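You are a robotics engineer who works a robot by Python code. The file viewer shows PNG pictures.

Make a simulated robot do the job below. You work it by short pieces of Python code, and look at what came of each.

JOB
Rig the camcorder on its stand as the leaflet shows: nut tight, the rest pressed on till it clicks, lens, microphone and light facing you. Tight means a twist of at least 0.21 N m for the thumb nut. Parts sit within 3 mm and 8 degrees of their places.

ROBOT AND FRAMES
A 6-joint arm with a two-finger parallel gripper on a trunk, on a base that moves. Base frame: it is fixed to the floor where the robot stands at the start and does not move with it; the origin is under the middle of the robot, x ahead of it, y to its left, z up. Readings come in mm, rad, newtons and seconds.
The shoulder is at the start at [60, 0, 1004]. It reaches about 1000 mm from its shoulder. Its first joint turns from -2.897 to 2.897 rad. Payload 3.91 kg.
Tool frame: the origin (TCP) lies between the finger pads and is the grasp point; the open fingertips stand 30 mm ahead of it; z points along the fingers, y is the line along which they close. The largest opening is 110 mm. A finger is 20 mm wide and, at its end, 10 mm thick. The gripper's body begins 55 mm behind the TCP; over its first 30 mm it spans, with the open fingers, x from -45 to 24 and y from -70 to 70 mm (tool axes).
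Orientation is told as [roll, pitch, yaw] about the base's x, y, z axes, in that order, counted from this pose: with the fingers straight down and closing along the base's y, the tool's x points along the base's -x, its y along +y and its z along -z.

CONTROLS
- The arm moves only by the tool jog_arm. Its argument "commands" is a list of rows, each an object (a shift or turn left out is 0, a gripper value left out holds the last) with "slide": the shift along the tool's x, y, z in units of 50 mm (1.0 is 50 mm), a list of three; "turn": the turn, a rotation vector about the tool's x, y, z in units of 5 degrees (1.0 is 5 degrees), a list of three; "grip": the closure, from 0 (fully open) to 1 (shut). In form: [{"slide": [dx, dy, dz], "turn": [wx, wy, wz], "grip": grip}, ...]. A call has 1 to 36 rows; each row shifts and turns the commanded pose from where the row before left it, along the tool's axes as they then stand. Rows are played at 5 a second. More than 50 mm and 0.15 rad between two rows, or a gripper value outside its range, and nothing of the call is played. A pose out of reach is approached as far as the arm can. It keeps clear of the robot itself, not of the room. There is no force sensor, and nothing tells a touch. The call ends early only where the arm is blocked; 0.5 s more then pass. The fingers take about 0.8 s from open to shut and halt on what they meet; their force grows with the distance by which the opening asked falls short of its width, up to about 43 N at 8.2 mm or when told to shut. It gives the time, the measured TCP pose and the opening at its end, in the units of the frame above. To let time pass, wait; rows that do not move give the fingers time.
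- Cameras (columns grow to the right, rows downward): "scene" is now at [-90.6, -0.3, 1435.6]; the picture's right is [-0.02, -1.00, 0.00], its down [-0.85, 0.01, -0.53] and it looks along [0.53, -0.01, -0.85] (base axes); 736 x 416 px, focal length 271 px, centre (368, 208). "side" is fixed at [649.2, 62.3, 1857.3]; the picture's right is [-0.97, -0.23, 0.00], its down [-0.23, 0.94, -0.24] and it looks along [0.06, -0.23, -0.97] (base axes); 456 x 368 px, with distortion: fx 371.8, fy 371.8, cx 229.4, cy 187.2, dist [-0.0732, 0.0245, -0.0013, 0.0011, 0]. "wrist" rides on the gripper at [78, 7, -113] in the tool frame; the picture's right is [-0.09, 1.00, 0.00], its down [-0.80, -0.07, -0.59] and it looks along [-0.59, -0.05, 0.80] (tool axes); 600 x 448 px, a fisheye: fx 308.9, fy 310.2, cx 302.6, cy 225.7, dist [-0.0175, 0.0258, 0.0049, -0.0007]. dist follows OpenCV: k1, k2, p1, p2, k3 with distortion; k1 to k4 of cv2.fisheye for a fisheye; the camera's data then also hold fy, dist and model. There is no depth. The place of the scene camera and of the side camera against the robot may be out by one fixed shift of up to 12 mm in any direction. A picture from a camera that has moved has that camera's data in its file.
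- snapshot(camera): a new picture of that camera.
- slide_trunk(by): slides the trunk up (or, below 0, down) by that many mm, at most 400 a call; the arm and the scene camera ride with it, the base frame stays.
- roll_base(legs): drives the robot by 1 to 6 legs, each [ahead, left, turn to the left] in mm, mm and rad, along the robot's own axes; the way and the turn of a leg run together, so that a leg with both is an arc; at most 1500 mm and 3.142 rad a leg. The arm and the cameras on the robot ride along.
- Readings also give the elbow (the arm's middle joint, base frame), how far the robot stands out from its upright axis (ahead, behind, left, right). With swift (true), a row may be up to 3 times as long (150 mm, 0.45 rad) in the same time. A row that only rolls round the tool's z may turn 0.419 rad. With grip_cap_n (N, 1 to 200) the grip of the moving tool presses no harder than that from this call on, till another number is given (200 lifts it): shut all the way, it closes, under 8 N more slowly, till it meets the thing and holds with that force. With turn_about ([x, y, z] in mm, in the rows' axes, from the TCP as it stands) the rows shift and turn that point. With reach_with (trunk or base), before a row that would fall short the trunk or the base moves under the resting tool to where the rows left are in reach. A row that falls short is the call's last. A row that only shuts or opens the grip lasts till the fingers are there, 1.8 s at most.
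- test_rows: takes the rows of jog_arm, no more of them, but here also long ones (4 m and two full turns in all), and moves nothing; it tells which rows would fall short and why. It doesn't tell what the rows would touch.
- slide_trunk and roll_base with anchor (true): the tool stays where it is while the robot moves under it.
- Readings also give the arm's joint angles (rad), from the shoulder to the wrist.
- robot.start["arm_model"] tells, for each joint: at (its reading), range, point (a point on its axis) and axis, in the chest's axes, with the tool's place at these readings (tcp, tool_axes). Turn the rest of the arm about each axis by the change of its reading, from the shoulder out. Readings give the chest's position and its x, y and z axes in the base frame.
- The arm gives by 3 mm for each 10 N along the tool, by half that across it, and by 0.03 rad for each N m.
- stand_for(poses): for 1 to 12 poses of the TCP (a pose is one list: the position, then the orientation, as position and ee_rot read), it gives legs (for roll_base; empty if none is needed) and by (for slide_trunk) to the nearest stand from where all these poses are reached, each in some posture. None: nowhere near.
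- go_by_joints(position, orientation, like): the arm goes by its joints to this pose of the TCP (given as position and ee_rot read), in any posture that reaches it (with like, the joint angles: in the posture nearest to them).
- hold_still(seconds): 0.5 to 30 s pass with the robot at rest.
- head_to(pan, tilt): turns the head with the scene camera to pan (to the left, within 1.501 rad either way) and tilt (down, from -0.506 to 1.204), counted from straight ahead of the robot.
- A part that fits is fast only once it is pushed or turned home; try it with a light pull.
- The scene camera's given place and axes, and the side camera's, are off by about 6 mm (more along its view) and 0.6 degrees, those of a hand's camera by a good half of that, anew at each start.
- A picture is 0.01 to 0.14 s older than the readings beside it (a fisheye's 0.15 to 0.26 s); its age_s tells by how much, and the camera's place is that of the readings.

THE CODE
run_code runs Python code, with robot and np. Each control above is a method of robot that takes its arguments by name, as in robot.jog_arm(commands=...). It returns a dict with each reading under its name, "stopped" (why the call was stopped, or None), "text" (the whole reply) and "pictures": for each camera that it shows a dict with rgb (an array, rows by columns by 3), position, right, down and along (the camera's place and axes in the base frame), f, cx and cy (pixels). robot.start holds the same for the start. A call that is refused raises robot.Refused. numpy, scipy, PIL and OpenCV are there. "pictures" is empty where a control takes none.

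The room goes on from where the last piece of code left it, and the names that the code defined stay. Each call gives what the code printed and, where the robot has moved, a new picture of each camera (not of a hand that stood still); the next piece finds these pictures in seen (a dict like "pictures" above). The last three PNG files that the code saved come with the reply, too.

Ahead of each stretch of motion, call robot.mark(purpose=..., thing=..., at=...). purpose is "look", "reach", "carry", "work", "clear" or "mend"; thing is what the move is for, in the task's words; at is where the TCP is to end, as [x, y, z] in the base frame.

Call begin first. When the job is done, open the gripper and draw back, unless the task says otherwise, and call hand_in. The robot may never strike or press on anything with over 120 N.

Request:
begin()

```text
The code runs in /workdir/runs/start0.
time_s: 0.0
position: [471.3, 180.9, 1027.0]
ee_rot: [0.001, 0.002, 0.0]
finger_gap: 110.0
joint angles: [-0.559, 0.421, 0.0, 1.545, 0.0, 1.176, 0.559]
elbow: [172.6, 70.1, 1417.2]
trunk travel left (down, up): [-419.0, 121.0]
robot x, y, heading: [-0.8, -0.9, -0.004]
stands out: [520.0, 280.0, 289.0, 280.0]
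chest position: [0.4, 1.2, 1003.5]
chest axes: [[1.0, 0.0, -0.0007], [0.0, 1.0, -0.0007], [0.0007, 0.0007, 1.0]]
head pan, tilt: [-0.016, 1.011]
at 0 s; pictures: scene, wrist, side
```

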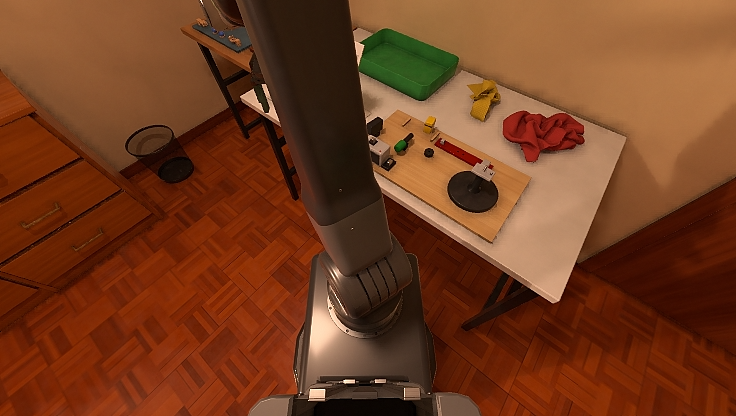

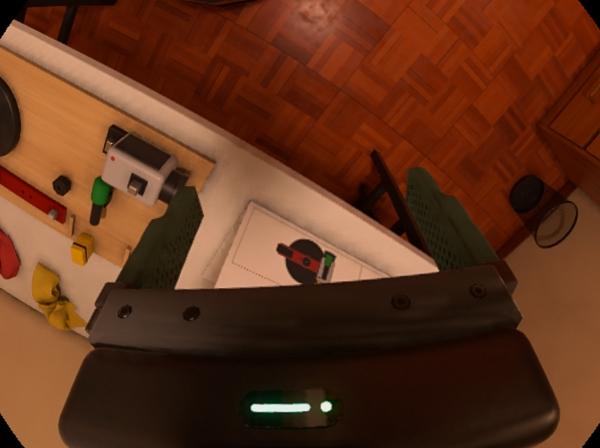

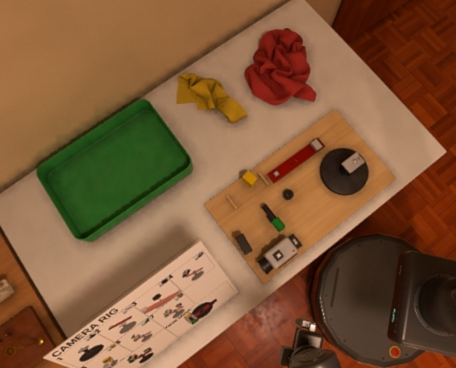

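```python
import cv2, json
from PIL import Image
S=robot.start
for k,v in S.items():
    if k!='pictures': print(k,v)
for k,p in S['pictures'].items():
    print(k,{a:b for a,b in p.items() if a!='rgb'})
def save(rgb,name,box=None,s=3):
    im=Image.fromarray(np.asarray(rgb).astype(np.uint8))
    if box: im=im.crop(box)
    im=im.resize((int(im.width*s),int(im.height*s)),Image.LANCZOS); im.save(name)
save(S['pictures']['side']['rgb'],'a.png',(30,220,260,368),5)
save(S['pictures']['side']['rgb'],'b.png',(190,100,410,300),5)
save(S['pictures']['scene']['rgb'],'c.png',(350,90,550,250),6)
```

```text
stopped None
text time_s: 0.0
position: [471.3, 180.9, 1027.0]
ee_rot: [0.001, 0.002, 0.0]
finger_gap: 110.0
joint angles: [-0.559, 0.421, 0.0, 1.545, 0.0, 1.176, 0.559]
elbow: [172.6, 70.1, 1417.2]
trunk travel left (down, up): [-419.0, 121.0]
robot x, y, heading: [-0.8, -0.9, -0.004]
stands out: [520.0, 280.0, 289.0, 280.0]
chest position: [0.4, 1.2, 1003.5]
chest axes: [[1.0, 0.0, -0.0007], [0.0, 1.0, -0.0007], [0.0007, 0.0007, 1.0]]
head pan, tilt: [-0.016, 1.011]
time_s 0.0
position [471.3, 180.9, 1027.0]
ee_rot [0.001, 0.002, 0.0]
finger_gap 110.0
joint angles [-0.559, 0.421, 0.0, 1.545, 0.0, 1.176, 0.559]
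elbow [172.6, 70.1, 1417.2]
trunk travel left (down, up) [-419.0, 121.0]
robot x, y, heading [-0.8, -0.9, -0.004]
stands out [520.0, 280.0, 289.0, 280.0]
chest position [0.4, 1.2, 1003.5]
chest axes [[1.0, 0.0, -0.0007], [0.0, 1.0, -0.0007], [0.0007, 0.0007, 1.0]]
head pan, tilt [-0.016, 1.011]
arm_model {'at': [-0.55833, 0.42115, 0.0, 1.54427, 0.0, 1.17618, 0.55833], 'range': [[-2.86234, 2.86234], [-1.46608, 2.05949], [0.0, 0.0], [0.03491, 2.6529], [-2.86234, 2.86234], [-2.00713, 2.00713], [-3.00197, 3.00197]], 'point': [[59.4, -0.5, -179.8], [59.3, -0.7, 0.2], [103.9, 27.2, 117.9], [169.4, 68.0, 413.2], [243.3, 114.2, 322.8], [469.6, 178.8, 228.9], [469.6, 178.9, 158.9]], 'axis': [[0.0007, 0.0007, -1.0], [-0.5298, 0.8481, 0.0002], [0.0, 0.0, 0.0], [-0.5298, 0.8481, 0.0002], [0.7832, 0.4893, -0.3837], [-0.5299, 0.8481, 0.0001], [0.0007, 0.0006, -1.0]], 'slides': [False, False, False, False, False, False, False], 'tcp': [469.7, 179.0, 23.9], 'tool_axes': [[-1.0, -0.0001, -0.0007], [-0.0001, 1.0, 0.0006], [0.0007, 0.0006, -1.0]]}
scene {'position': array([-9.0600e+01, -3.0000e-01,  1.4356e+03]), 'right': array([-1.650e-02, -9.999e-01,  7.000e-04]), 'down': array([-0.8476,  0.0136, -0.5305]), 'along': array([ 0.5304, -0.0093, -0.8477]), 'f': 271.1, 'cx': 368.0, 'cy': 208.0, 'age_s': 0.036}
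wrist {'position': array([ 392.1,  188.3, 1138.8]), 'right': array([ 0.0888,  0.996 , -0.0024]), 'down': array([ 0.8023, -0.0702,  0.5928]), 'along': array([ 0.5903, -0.0545, -0.8054]), 'f': 308.9, 'cx': 302.6, 'cy': 225.7, 'fy': 310.2, 'dist': array([-0.0175,  0.0258,  0.0049, -0.0007]), 'model': 'fisheye', 'age_s': 0.233}
side {'position': array([ 649.2,   62.3, 1857.3]), 'right': array([-0.972, -0.235,  0.   ]), 'down': array([-0.2282,  0.944 , -0.2384]), 'along': array([ 0.056 , -0.2317, -0.9712]), 'f': 371.8, 'cx': 229.4, 'cy': 187.2, 'fy': 371.8, 'dist': array([-0.0732,  0.0245, -0.0013,  0.0011,  0.    ]), 'model': 'radial', 'age_s': 0.072}
at 0 s; pictures: a.png, b.png, c.png
```

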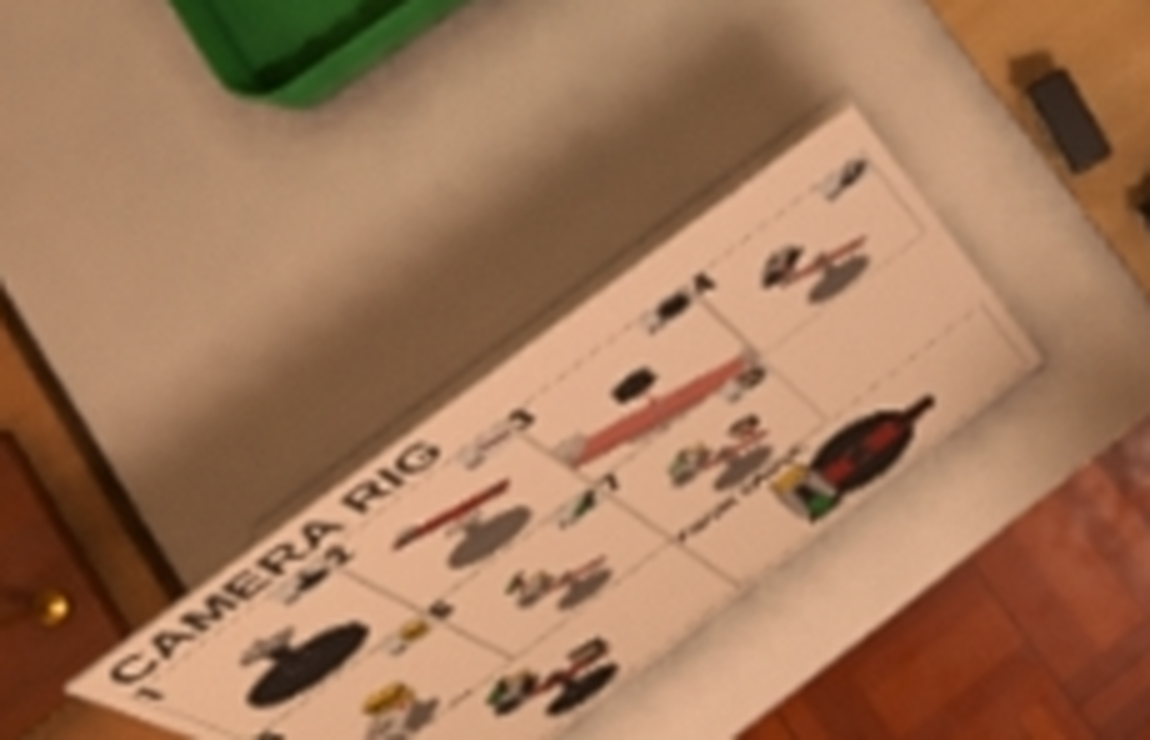

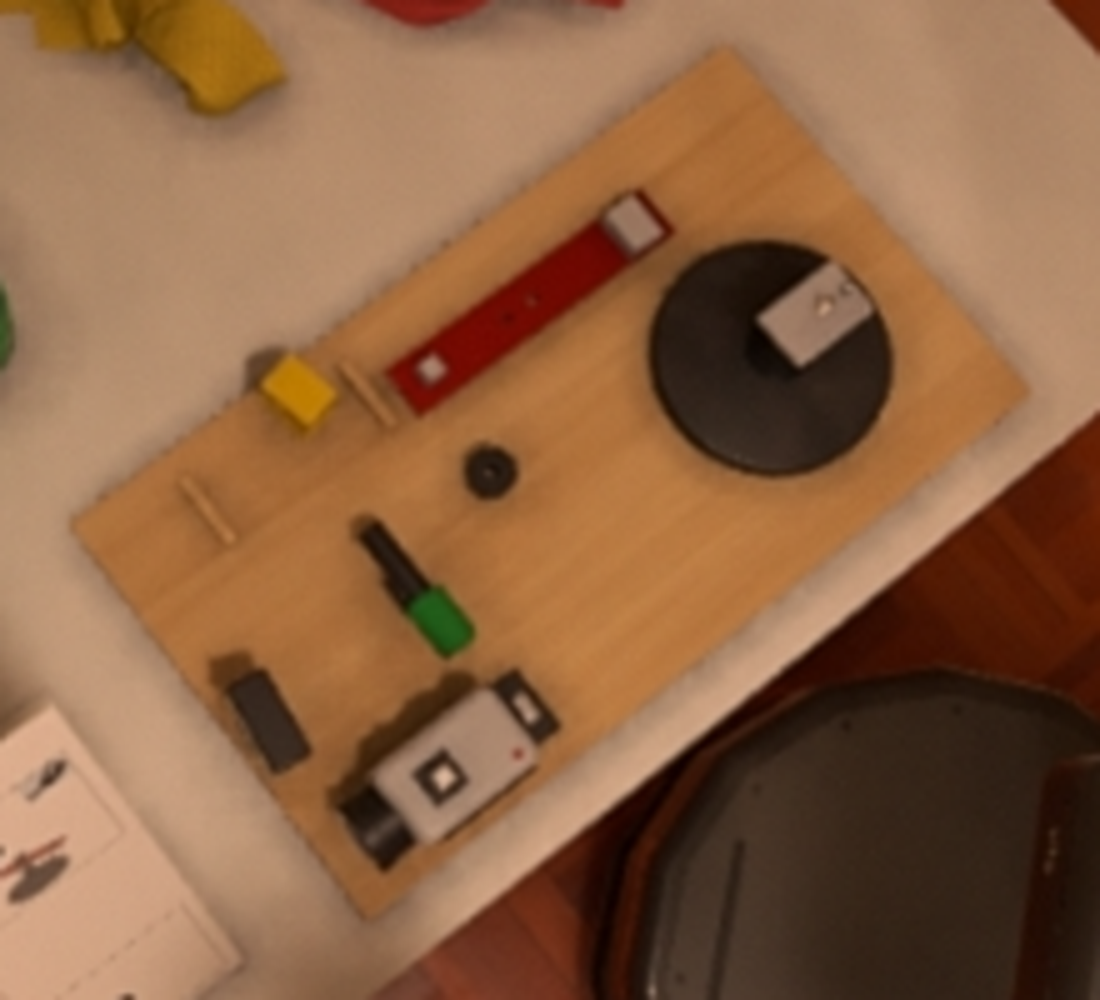

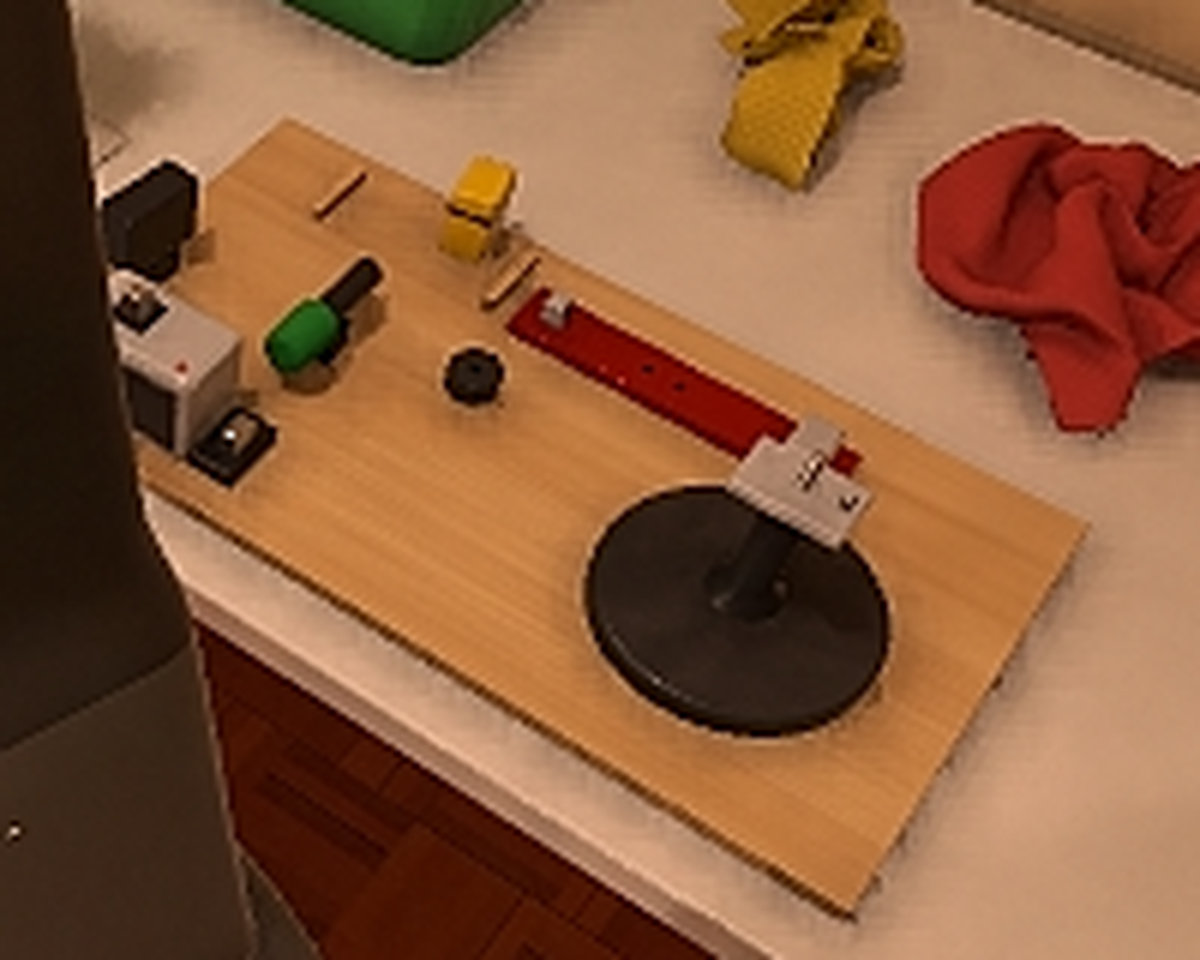

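```python
from scipy.spatial.transform import Rotation as Rot
from scipy.optimize import least_squares
np.set_printoptions(precision=3,suppress=True,linewidth=160)
def camR(p): return np.array([p['right'],p['down'],p['along']],float)
def ray(p,uv):
    uv=np.array(uv,float).reshape(-1,1,2)
    K=np.array([[p['f'],0,p['cx']],[0,p.get('fy',p['f']),p['cy']],[0,0,1.]])
    m=p.get('model')
    if m=='fisheye': n=cv2.fisheye.undistortPoints(uv,K,np.array(p['dist'],float).reshape(4,1))
    elif m=='radial': n=cv2.undistortPoints(uv,K,np.array(p['dist'],float))
    else: n=(uv-[p['cx'],p['cy']])/p['f']
    n=n.reshape(-1,2); d=np.c_[n,np.ones(len(n))]@camR(p)
    d/=np.linalg.norm(d,axis=1)[:,None]
    return d[0] if len(d)==1 else d
def proj(p,X):
    X=np.array(X,float).reshape(-1,3); c=(X-p['position'])@camR(p).T
    m=p.get('model'); fy=p.get('fy',p['f'])
    if m=='fisheye':
        r=np.hypot(c[:,0],c[:,1])+1e-12; th=np.arctan2(r,c[:,2]); k=p['dist']
        td=th*(1+k[0]*th**2+k[1]*th**4+k[2]*th**6+k[3]*th**8)
        n=c[:,:2]*(td/r)[:,None]
    else:
        n=c[:,:2]/c[:,2:]
        if m=='radial':
            k1,k2,p1,p2,k3=p['dist']; x,y=n.T; r2=x*x+y*y; f=1+k1*r2+k2*r2**2+k3*r2**3
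            n=np.c_[x*f+2*p1*x*y+p2*(r2+2*x*x), y*f+p1*(r2+2*y*y)+2*p2*x*y]
    o=n*[p['f'],fy]+[p['cx'],p['cy']]
    return o[0] if len(o)==1 else o
def onz(p,uv,z):
    d=ray(p,uv); o=np.array(p['position'])
    return o+d*((z-o[2])/d[...,2])[...,None] if d.ndim>1 else o+d*(z-o[2])/d[2]
def tri(obs):
    A=np.zeros((3,3));b=np.zeros(3)
    for p,uv in obs:
        d=ray(p,uv);M=np.eye(3)-np.outer(d,d);A+=M;b+=M@p['position']
    X=np.linalg.solve(A,b)
    return X,[np.round(proj(p,X)-uv,1) for p,uv in obs]
P0=S['pictures']
sd=lambda x,y:(190+x/5-.5,100+y/5-.5)
sc=lambda x,y:(350+x/6-.5,90+y/6-.5)
for n,a,b in [('c1',(727,45),(1088,522)),('c2',(1030,392),(853,912)),('c3',(72,522),(287,117)),('nut',(490,470),(476,366)),('stud',(824,303),(818,458)),('peg',(431,369),(558,304)),('red',(517,753),(182,367)),('yellow',(298,388),(484,180))]:
    print(n,tri([(P0['side'],sd(*a)),(P0['scene'],sc(*b))]))
save(P0['wrist']['rgb'],'a.png',(0,90,230,290),5)
save(P0['wrist']['rgb'],'b.png',(190,180,420,300),5)
```

```text
c1 (array([ 443.407, -531.148,  758.567]), [array([-0.5,  0.9]), array([ 1.2, -0.2])])
c2 (array([ 219.617, -346.902,  758.491]), [array([-0.3,  0.7]), array([ 1., -0.])])
c3 (array([ 774.762, -128.849,  760.82 ]), [array([-0.2,  0.7]), array([ 0.6, -0.1])])
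nut (array([ 539.079, -213.652,  780.973]), [array([-0.2,  0.8]), array([ 0.8, -0.1])])
stud (array([ 386.696, -326.626,  878.592]), [array([-0.2,  0.5]), array([ 0.5, -0.1])])
peg (array([ 586.139, -266.486,  780.683]), [array([-0.3,  0.8]), array([ 0.8, -0.1])])
red (array([496.894, -48.936, 826.438]), [array([-0.2,  0.9]), array([ 0.8, -0.1])])
yellow (array([ 660.999, -229.761,  805.104]), [array([-0.2,  0.7]), array([ 0.6, -0.1])])
at 0 s; pictures: a.png, b.png
```

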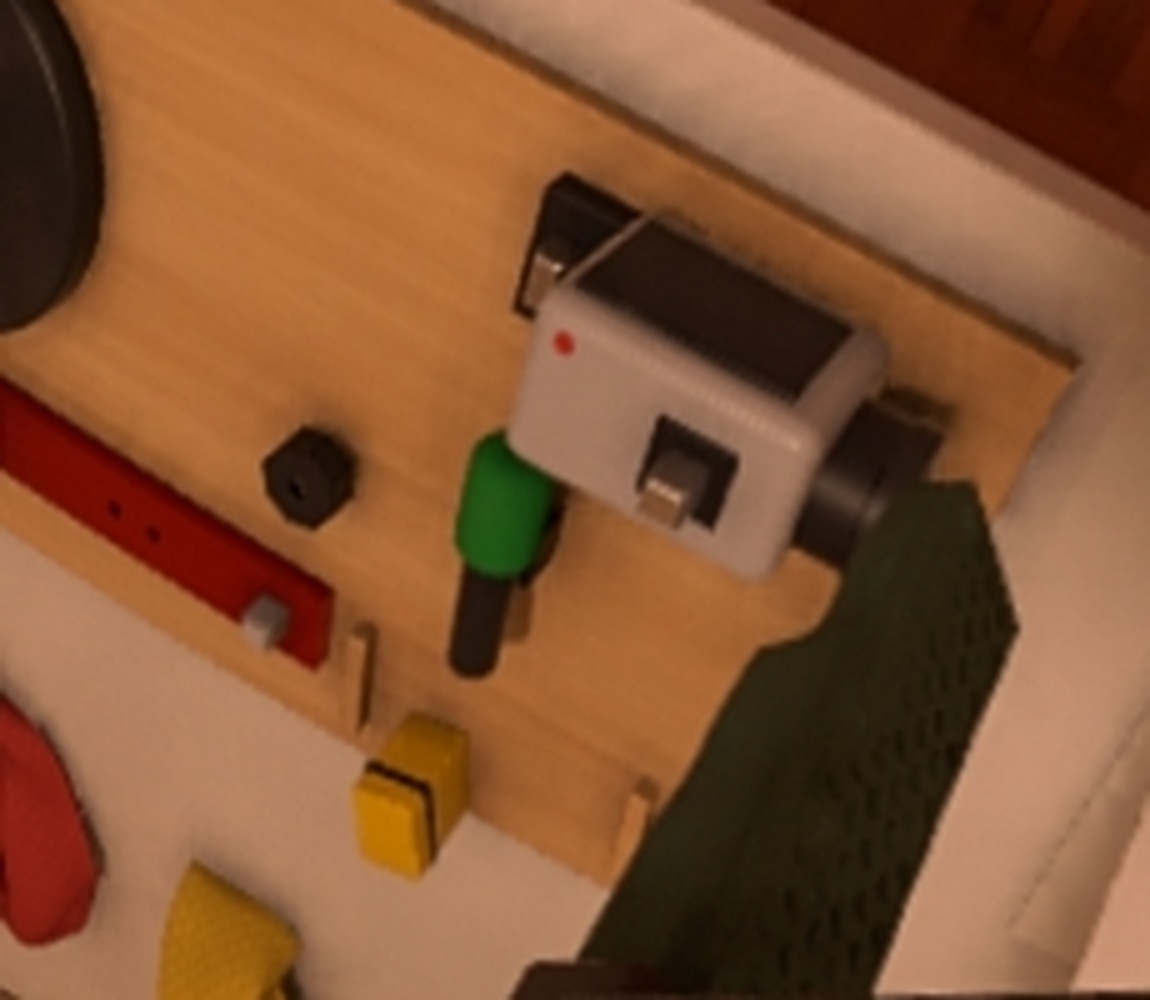

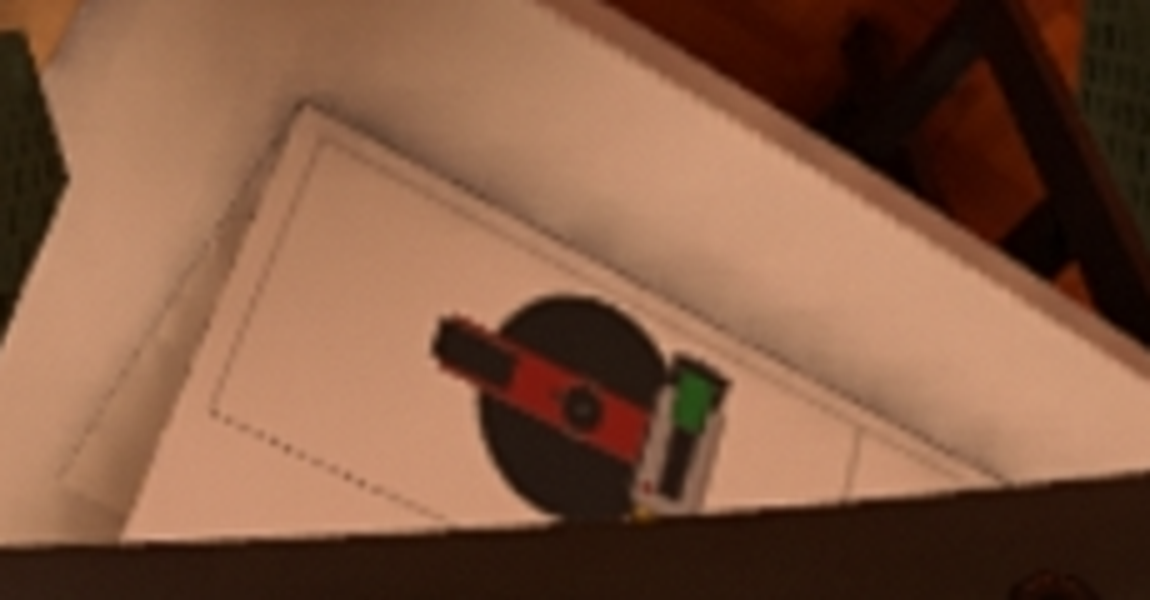

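```python
BR,e=tri([(P0['side'],(237.9,291.9)),(P0['wrist'],(250.9,199.5))]);print(BR,e)
print('red',tri([(P0['side'],sd(517,753)),(P0['scene'],sc(182,367)),(P0['wrist'],(563/5-.5,90+343/5-.5))]))
print('corner',tri([(P0['side'],sd(371,917)),(P0['wrist'],(1082/5-.5,90+362/5-.5))]))
U=np.array([774.762-443.407,-128.849+531.148,0]);U/=np.linalg.norm(U); V=np.array([U[1],-U[0],0]);Z=np.array([0,0,1.])
print(U,V,np.degrees(np.arctan2(V[1],V[0])))
# top right corner: on ray and in plane through BR spanned by V,Z
d=ray(P0['side'],(199.5,240.1));o=P0['side']['position']
TR=o+d*((BR-o)@U)/(d@U);print('TR',TR,np.linalg.norm(TR-BR))
for z in [880,900,920,940,960,980,1000]:
    a=onz(P0['side'],(199.5,240.1),z);b=onz(P0['side'],(42.7,357.1),z);print(z,a,b,np.linalg.norm(a-b),(a-BR)@U,(a-BR)@V,(b-a)@V)
ims=[robot.snapshot(camera='side') for i in range(12)]
print(ims[0].keys())
```

```text
[616.04   93.509 761.399] [array([ 0.2, -0.3]), array([0.8, 0.2])]
red (array([495.036, -50.188, 831.925]), [array([0.9, 0.4]), array([ 1.3, -0.9]), array([ 3.2, -0.6])])
corner (array([550.642,  53.347, 760.894]), [array([-0.2,  0.2]), array([-0.4, -0.2])])
[0.636 0.772 0.   ] [ 0.772 -0.636  0.   ] -39.47669785950459
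TR [ 717.483    9.955 1183.274] 441.87165118395995
880 [748.207 -13.597 880.   ] [1057.729  366.065  880.   ] 489.8442408805257 1.3533860684222816 170.11170607647782 -2.4611557386671166
900 [746.181 -12.044 900.   ] [1049.368  359.849  900.   ] 479.81980128407577 1.2641343249551795 167.56030241025047 -2.41078930586923
920 [744.155 -10.491 920.   ] [1041.008  353.633  920.   ] 469.79536168762587 1.174882581488049 165.0088987440231 -2.3604228730714
940 [742.128  -8.937 940.   ] [1032.648  347.416  940.   ] 459.77092209117586 1.0856308380208333 162.45749507779567 -2.3100564402735984
960 [740.102  -7.384 960.   ] [1024.287  341.2    960.   ] 449.74648249472597 0.996379094553717 159.9060914115683 -2.25969000747574
980 [738.076  -5.831 980.   ] [1015.927  334.983  980.   ] 439.7220428982761 0.9071273510866007 157.35468774534093 -2.209323574677825
1000 [ 736.05    -4.278 1000.   ] [1007.567  328.767 1000.   ] 429.6976033018261 0.8178756076194702 154.80328407911355 -2.1589571418800517
dict_keys(['stopped', 'text', 'taken', 'pictures'])
at 0 s; pictures: none, as the robot has not moved
```

```python
w=P0['wrist']; n=np.cross(ray(w,(250.9,199.5)),ray(w,(190+122/5-.5,180+540/5-.5)))
d=ray(P0['side'],(199.5,240.1));o=P0['side']['position']
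TR=o+d*((w['position']-o)@n)/(d@n);print('TR',TR,np.linalg.norm(TR-BR))
TL=onz(P0['side'],(42.7,357.1),TR[2]);print(TL,np.linalg.norm(TL-TR))
avg=np.mean([i['pictures']['side']['rgb'].astype(float) for i in ims],0)
def rect(p,rgb,O,A,B,W,H,s):
    a,b=np.meshgrid(np.arange(int(W*s))/s,np.arange(int(H*s))/s)
    X=O+a[...,None]*A+b[...,None]*B
    uv=proj(p,X.reshape(-1,3)).reshape(a.shape+(2,)).astype(np.float32)
    return np.clip(cv2.remap(rgb.astype(np.float32),uv[...,0],uv[...,1],cv2.INTER_CUBIC),0,255)
A=(TR-TL);Wd=np.linalg.norm(A);A/=Wd;B=BR-TR;Hh=np.linalg.norm(B);B/=Hh
print(A,B,Wd,Hh)
save(rect(P0['side'],avg,TL,A,B,Wd,Hh,2.6),'a.png',None,1)
```

```text
TR [ 734.809   -3.327 1012.25 ] 293.95501761216735
[1002.446  324.959 1012.25 ] 423.557642373637
[-0.632 -0.775  0.   ] [-0.404  0.329 -0.853] 423.557642373637 293.95501761216735
at 0 s; pictures: a.png
```

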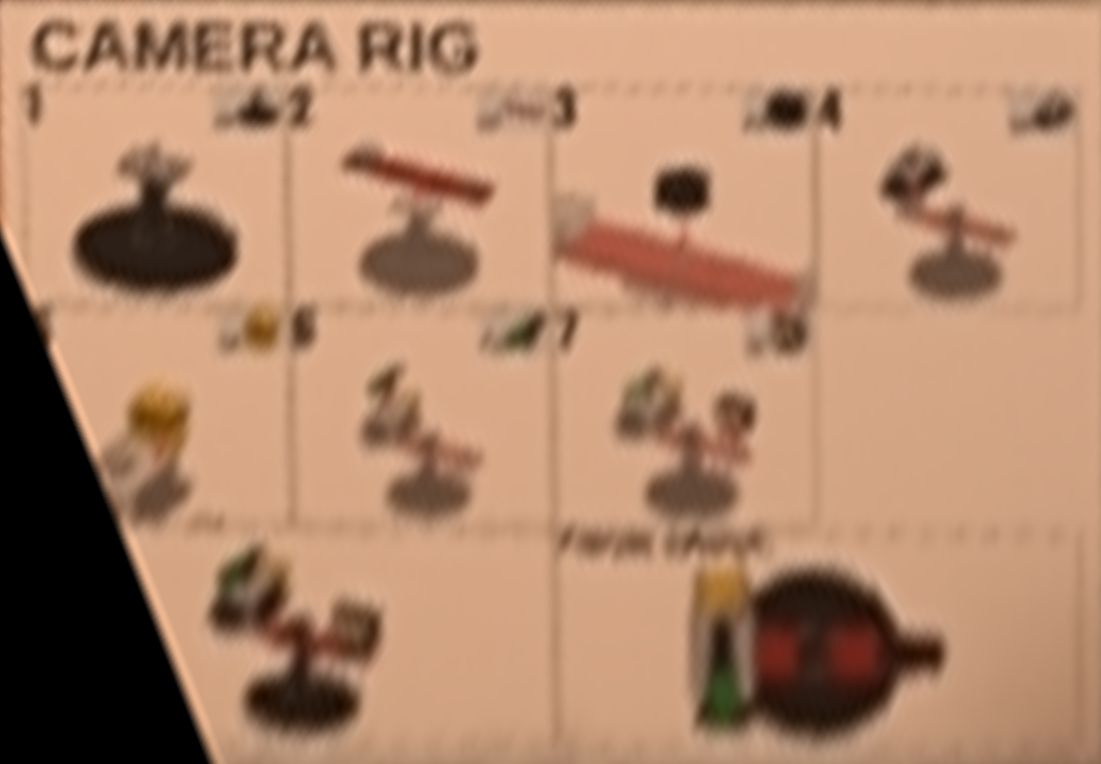

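```python
R0=np.diag([-1.,1,-1])
def Rof(rpy): return Rot.from_euler('xyz',rpy).as_matrix()@R0
def Ryaw(deg,pitch=0,roll=0): return Rof(np.radians([roll,pitch,deg]))
def rpy(R): return Rot.from_matrix(R@R0).as_euler('xyz')
cur=dict(p=np.array(S['position'],float),R=Rof(S['ee_rot']),g=0.0)
last=S
def rows_from(poses,p0=None,R_=None):
    p=cur['p'].copy() if p0 is None else p0; R=cur['R'].copy() if R_ is None else R_
    rows=[]
    for q,Q,g in poses:
        r={'slide':(R.T@(q-p)/50).tolist(),'turn':(np.degrees(Rot.from_matrix(R.T@Q).as_rotvec())/5).tolist()}
        if g is not None: r['grip']=float(np.clip(g,0,1))
        rows.append(r);p,R=q,Q
    return rows
from scipy.interpolate import PchipInterpolator
def path(wps,v=40,w=0.13,ease=2,start=None):
    """wps: list of (pos,[yaw,pitch,roll] deg,grip|None); smooth path through them, v mm and w rad per row at most"""
    e=np.degrees(rpy(cur['R']))[::-1]
    K=[np.r_[cur['p'],e,cur['g']]] if start is None else [start]
    for p,a,g in wps:
        a=np.r_[np.atleast_1d(a),0,0][:3]
        K.append(np.r_[p,a,K[-1][6] if g is None else g])
    K=np.array(K,float)
    K[0,3]+=360*np.round((cur.get('yaw',K[0,3])-K[0,3])/360)
    def cost(D): return np.maximum(np.linalg.norm(D[:,:3],axis=1)/v,np.radians(np.linalg.norm(D[:,3:6],axis=1))/w)+1e-6
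    t=np.r_[0,np.cumsum(cost(np.diff(K,axis=0)))]
    f=PchipInterpolator(t,K) ; tt=np.linspace(0,t[-1],600);F=f(tt)
    s=np.r_[0,np.cumsum(cost(np.diff(F,axis=0)))]
    n=int(np.ceil(s[-1]))+ease
    wt=np.ones(n)
    for i in range(min(ease,n//2)): wt[i]=wt[-1-i]=(i+1)/(ease+1)
    ss=np.cumsum(wt)/wt.sum()*s[-1]
    G=f(np.interp(ss,s,tt))
    return [(k[:3],Ryaw(*k[3:6]),k[6]) for k in G],K[-1,3]
LOG=[]
def play(poses,yaw=None,**kw):
    global last
    for i in range(0,len(poses),36):
        ch=poses[i:i+36]
        r=robot.jog_arm(commands=rows_from(ch),**kw); last=r
        cur['p'],cur['R']=np.array(ch[-1][0],float),ch[-1][1]
        gs=[c[2] for c in ch if c[2] is not None]
        if gs: cur['g']=gs[-1]
        err=np.array(r['position'])-cur['p']; er=Rot.from_matrix(Rof(r['ee_rot'])@cur['R'].T).as_rotvec()
        LOG.append((cur['p'].copy(),cur['R'].copy(),r))
        print('t',r['time_s'],'pos',r['position'],'err',err.round(1),'rot err',er.round(4),'gap',r['finger_gap'],'q',r['joint angles'],'stopped',r['stopped'])
        if r['stopped']: print(r['text']);break
    if yaw is not None: cur['yaw']=yaw
    return r
def go(wps,v=40,w=0.13,ease=2,**kw):
    ps,y=path(wps,v,w,ease); return play(ps,y,**kw)
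def test(wps,v=40,w=0.13,ease=2):
    ps,y=path(wps,v,w,ease); print(len(ps),'rows'); print(robot.test_rows(commands=rows_from(ps[:36]))['text'])
Rt=Rof(S['ee_rot']); camT=Rt.T@(w['position']-S['position']); camA=camR(w)@Rt; print(camT,camA)
W0=dict(P0['wrist'])
def wcam(p,R):
    c={k:v for k,v in W0.items() if k!='rgb'}; A=camA@R.T
    c.update(position=np.array(p)+R@camT,right=A[0],down=A[1],along=A[2]);return c
BL=BR+TL-TR
nL=np.cross(A,B); nL*=np.sign(nL[2])
for p,a in [((700,265,1020),(-32,-30)),((710,270,1010),(-35,-32)),((690,250,1015),(-28,-32))]:
    c=wcam(p,Ryaw(*a)); print(p,a,proj(c,[TL,TR,BR,BL]).round().tolist(),(np.array(p)-BR)@nL)
test([((700,265,1020),(-32,-30),None)])
```

```text
[  79.423    7.512 -111.634] [[-0.089  0.996  0.003]
 [-0.801 -0.07  -0.594]
 [-0.592 -0.055  0.804]]
(700, 265, 1020) (-32, -30) [[485.0, 278.0], [131.0, 290.0], [130.0, 35.0], [482.0, 44.0]] 171.75132503029067
(710, 270, 1010) (-35, -32) [[493.0, 277.0], [133.0, 295.0], [119.0, 39.0], [487.0, 30.0]] 162.6201515811106
(690, 250, 1015) (-28, -32) [[480.0, 278.0], [129.0, 287.0], [133.0, 19.0], [489.0, 51.0]] 167.67057802138982
9 rows
every row is in reach
at 0 s; pictures: scene, wrist, side
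```

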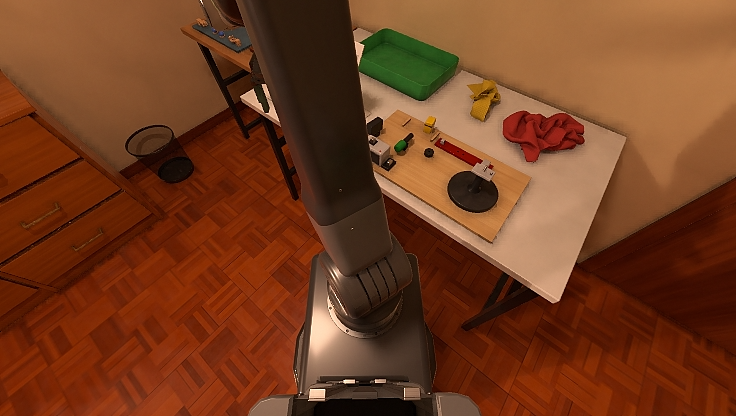

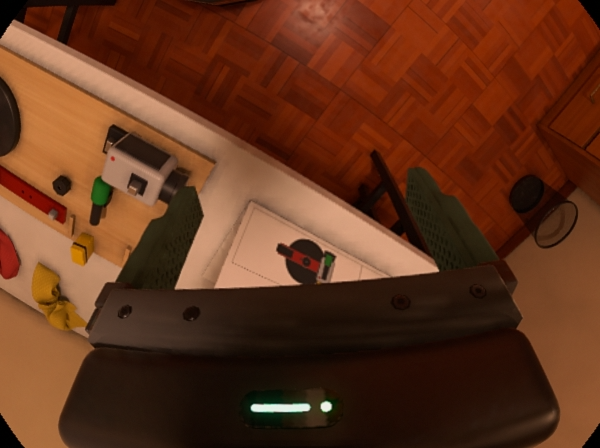

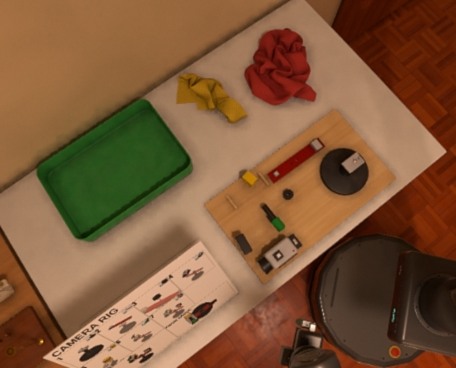

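```python
def snap(cam,n=8):
    ps=[robot.snapshot(camera=cam)['pictures'][cam] for i in range(n)]
    p=dict(ps[-1]); p['rgb']=np.mean([q['rgb'].astype(np.float32) for q in ps],0)
    p['cmd']=(cur['p'].copy(),cur['R'].copy()); p['read']=(np.array(last['position']),Rof(last['ee_rot'])); p['q']=last['joint angles']
    return p
IM={}
IM['w0']=snap('wrist');IM['sc0']=snap('scene');IM['sd0']=snap('side')
robot.mark(purpose='look',thing='leaflet',at=[700,265,1020])
go([((700,265,1020),(-32,-33),None)])
IM['w1']=snap('wrist',12)
im=rect(IM['w1'],IM['w1']['rgb'],TL-A*10-B*10,A,B,Wd+20,Hh+20,3.2)
save(im,'a.png',None,1)
```

```text
t 3.0 pos [698.0, 262.8, 1021.6] err [-2.  -2.2  1.6] rot err [ 0.001 -0.001 -0.004] gap 110.0 q [-0.62, 0.853, 0.0, 1.047, -0.607, 1.082, 1.431] stopped None
at 3 s; pictures: scene, wrist, side, a.png
```

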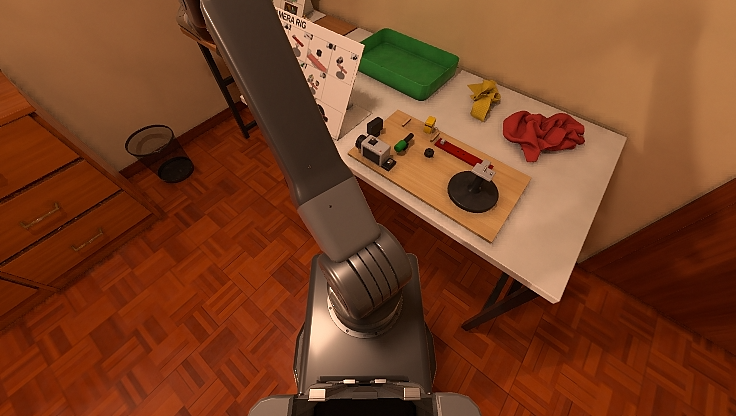

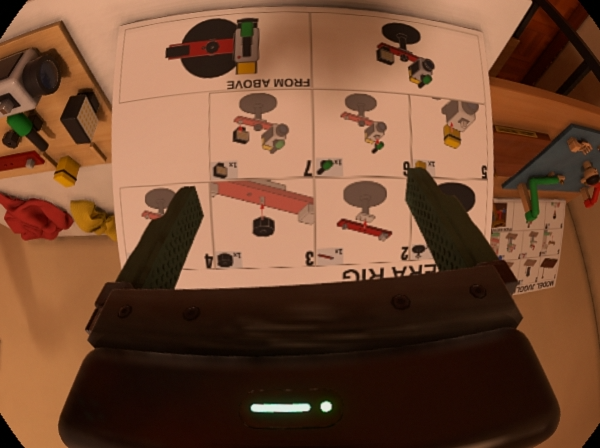

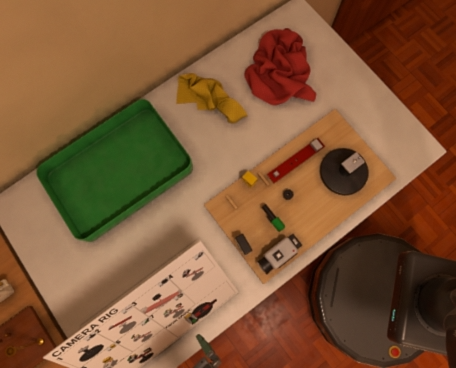

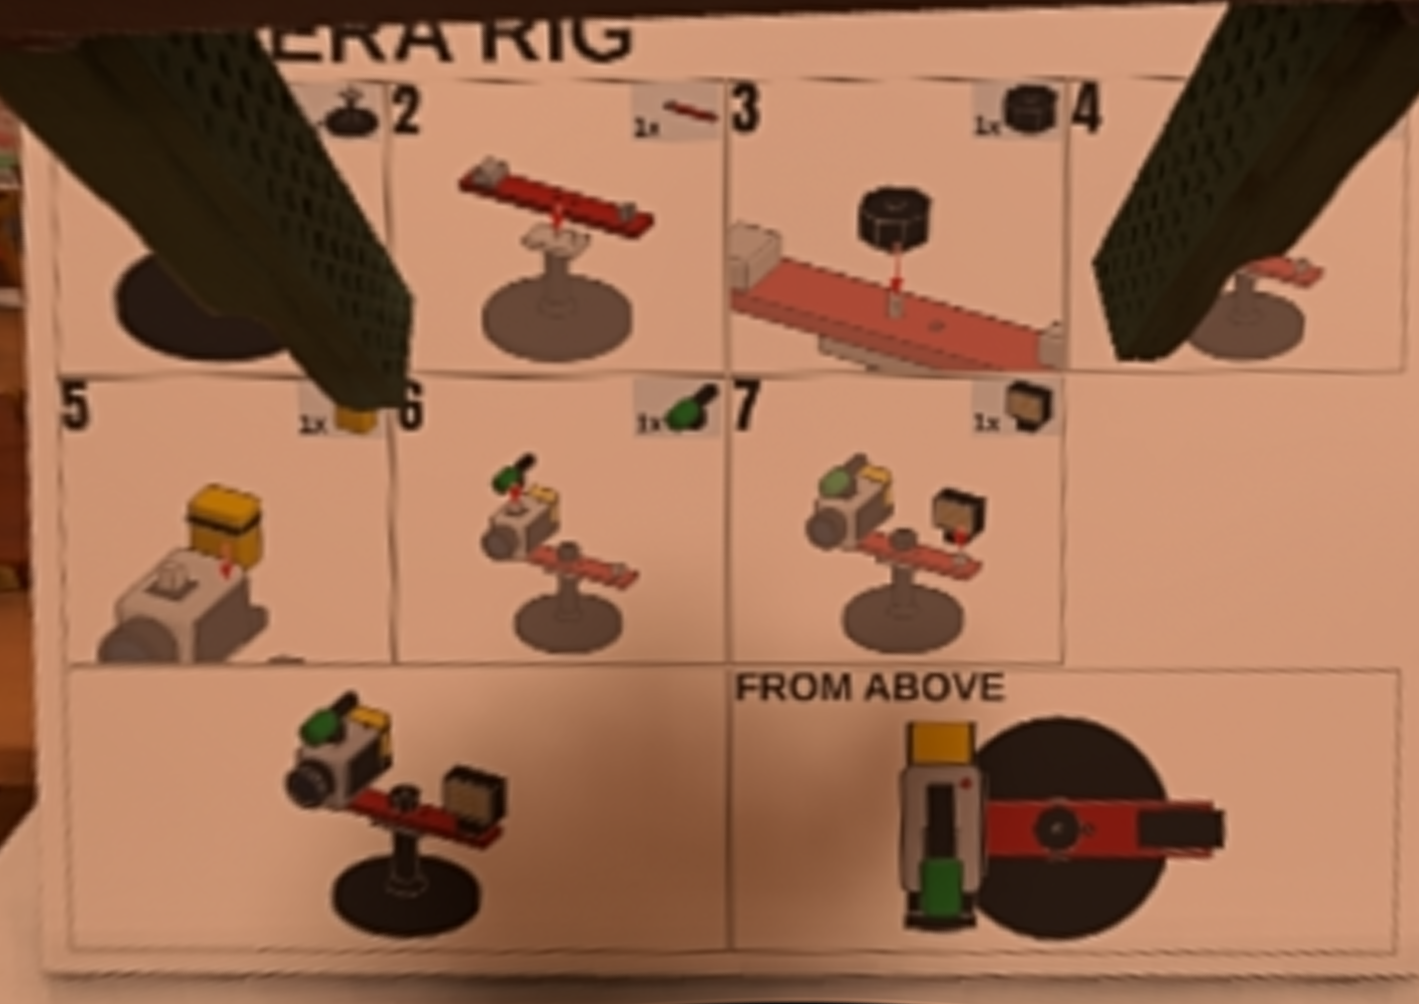

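```python
def enh(rgb,g=0.6):
    x=np.clip(np.asarray(rgb,np.float32)/[235,175,145],0,1); return (x**g*255)
def view(p,c,half,name=None,px=900,up=(0,0,1),g=0.65,marks=None):
    """pinhole re-projection centred on world point c; half = half-width in mm at c"""
    c=np.array(c,float);o=np.array(p['position']);d=c-o;D=np.linalg.norm(d);d/=D
    r=np.cross(d,np.array(up,float));r/=np.linalg.norm(r);dn=np.cross(d,r)
    s=px/(2*half)
    im=enh(rect(p,p['rgb'],c-r*half-dn*half,r,dn,2*half,2*half,s),g).astype(np.uint8).copy()
    vc=dict(position=o,right=r,down=dn,along=d,f=D*s,cx=px/2,cy=px/2)
    if name: Image.fromarray(im).save(name)
    return im,vc
p=IM['w1']
view(p,(610,-70,790),110,'a.png',1000)
im=rect(p,p['rgb'],TL+A*10+B*100,A,B,330,190,4.5); save(enh(im,0.8),'b.png',None,1)
IM['sc1']=snap('scene',12);IM['sd1']=snap('side',12)
view(IM['sc1'],(560,-110,790),170,'c.png',1000)
print(p['position']-p['read'][1]@np.array([78,7,-113]),p['read'][0], camR(p)@p['read'][1])
```

```text
[ 697.594  263.711 1021.011] [ 698.   262.8 1021.6] [[-0.088  0.996 -0.   ]
 [-0.801 -0.07  -0.595]
 [-0.593 -0.052  0.804]]
at 3 s; pictures: a.png, b.png, c.png
```

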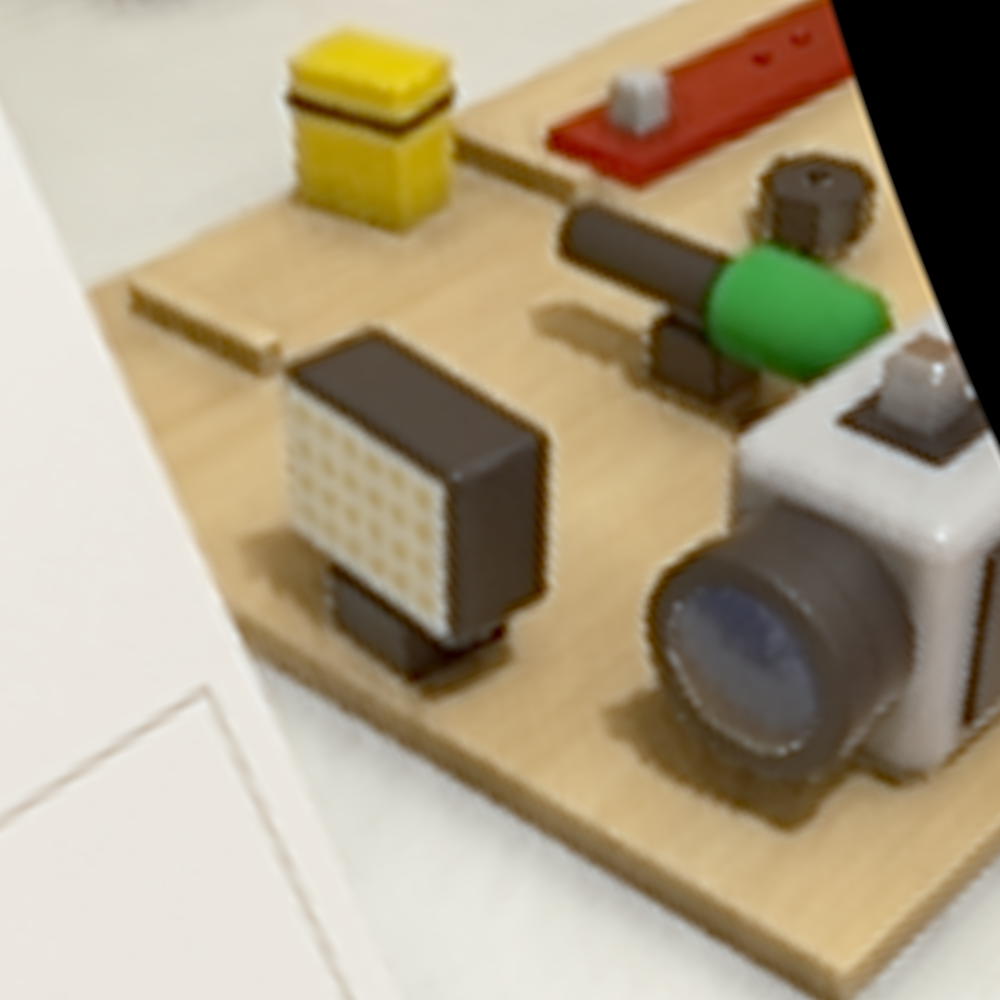

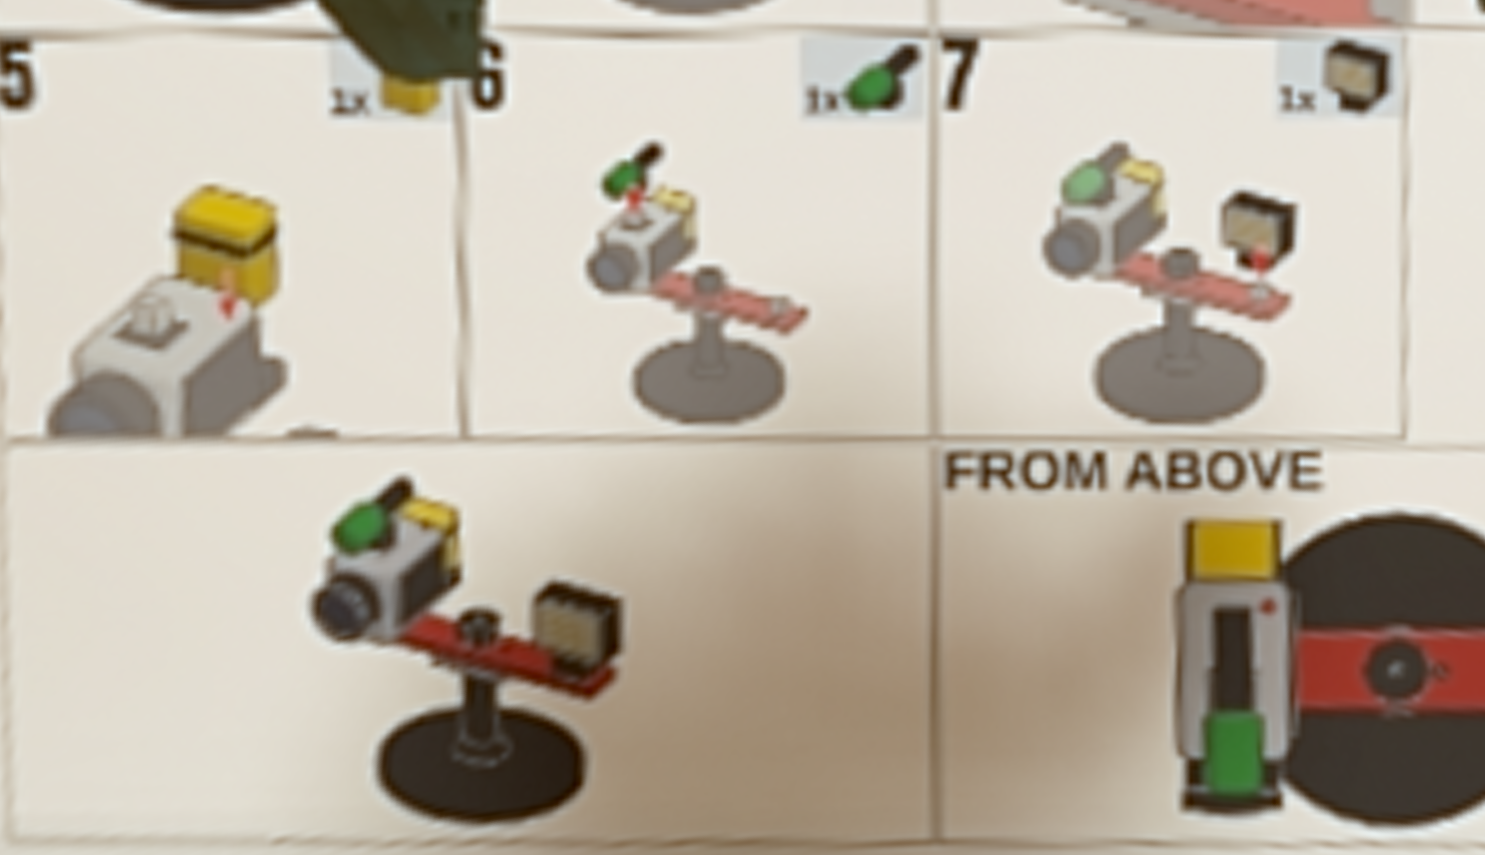

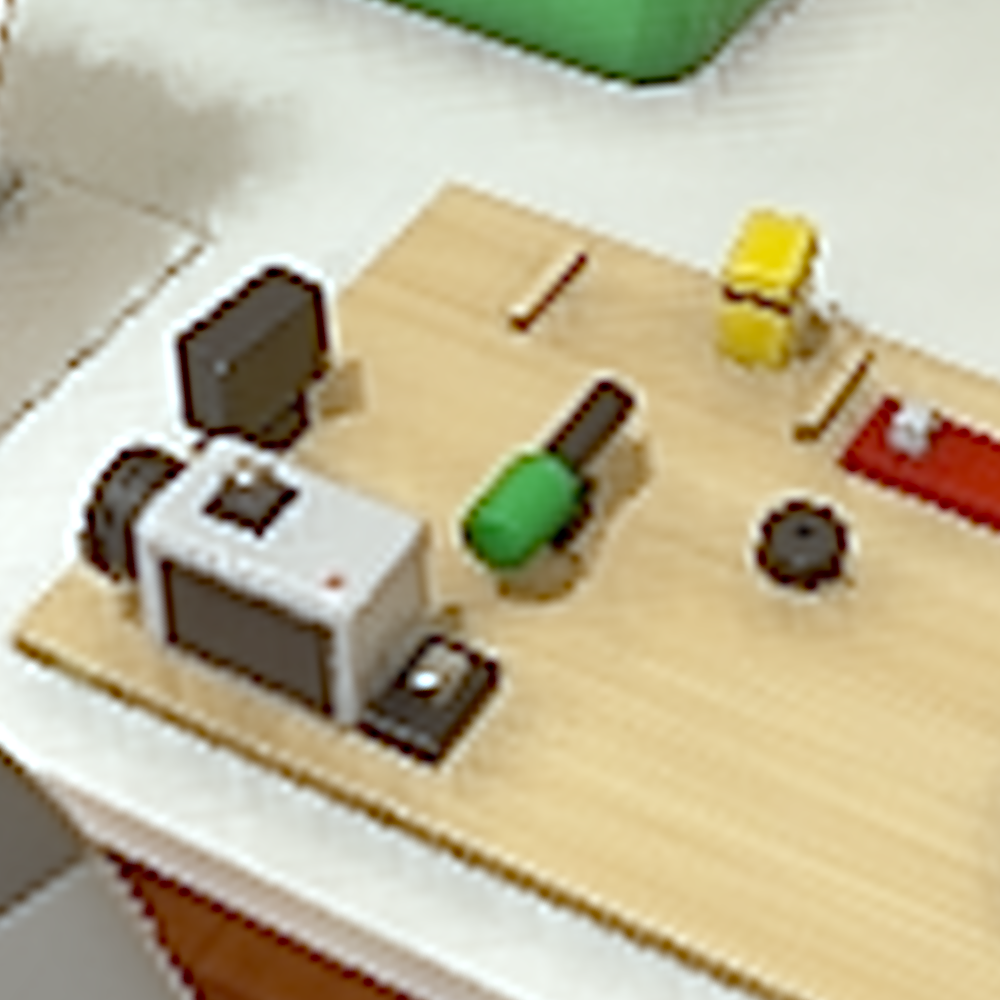

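```python
YV=-39.5
V=np.array([np.cos(np.radians(YV)),np.sin(np.radians(YV)),0]);Aa=np.array([V[1],-V[0],0]);TB=np.array([Aa,V,Z])
def Wd_(a,b,z): return a*Aa+b*V+z*Z      # table frame: a right, b ahead
T=Wd_
def toT(X): return np.array(X)@TB.T
def ortho(p,z,a0,b0,ha,hb=None,px=1000,name=None,g=0.65,step=10,pts=None):
    hb=hb or ha; s=px/(2*ha)
    im=enh(rect(p,p['rgb'],T(a0-ha,b0+hb,z),Aa,-V,2*ha,2*hb,s),g).astype(np.uint8).copy()
    H,Wi=im.shape[:2]
    for a in np.arange(np.ceil((a0-ha)/step)*step,a0+ha,step):
        x=int(round((a-a0+ha)*s)); cv2.line(im,(x,0),(x,8),(0,0,255),1); cv2.putText(im,'%d'%a,(x-14,22),0,0.4,(0,0,255),1)
        for b in np.arange(np.ceil((b0-hb)/step)*step,b0+hb,step):
            y=int(round((b0+hb-b)*s)); cv2.circle(im,(x,y),1,(0,120,255),-1)
    for b in np.arange(np.ceil((b0-hb)/step)*step,b0+hb,step):
        y=int(round((b0+hb-b)*s)); cv2.line(im,(0,y),(8,y),(0,0,255),1); cv2.putText(im,'%d'%b,(10,y+4),0,0.4,(0,0,255),1)
    if name: Image.fromarray(im).save(name)
    return im
sdA=dict(IM['sd1']); sdA['rgb']=(IM['sd1']['rgb']+IM['sd0']['rgb'])/2
ortho(sdA,768,-170,535,320,175,1400,'a.png',step=20)
ortho(IM['sc1'],768,-170,535,320,175,1400,'b.png',step=20)
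view(IM['sc1'],(400,-335,850),70,'c.png',900)
print(toT([386.7,-326.6,878.6]))
```

```text
[  6.041 506.13  878.6  ]
at 3 s; pictures: a.png, b.png, c.png
```

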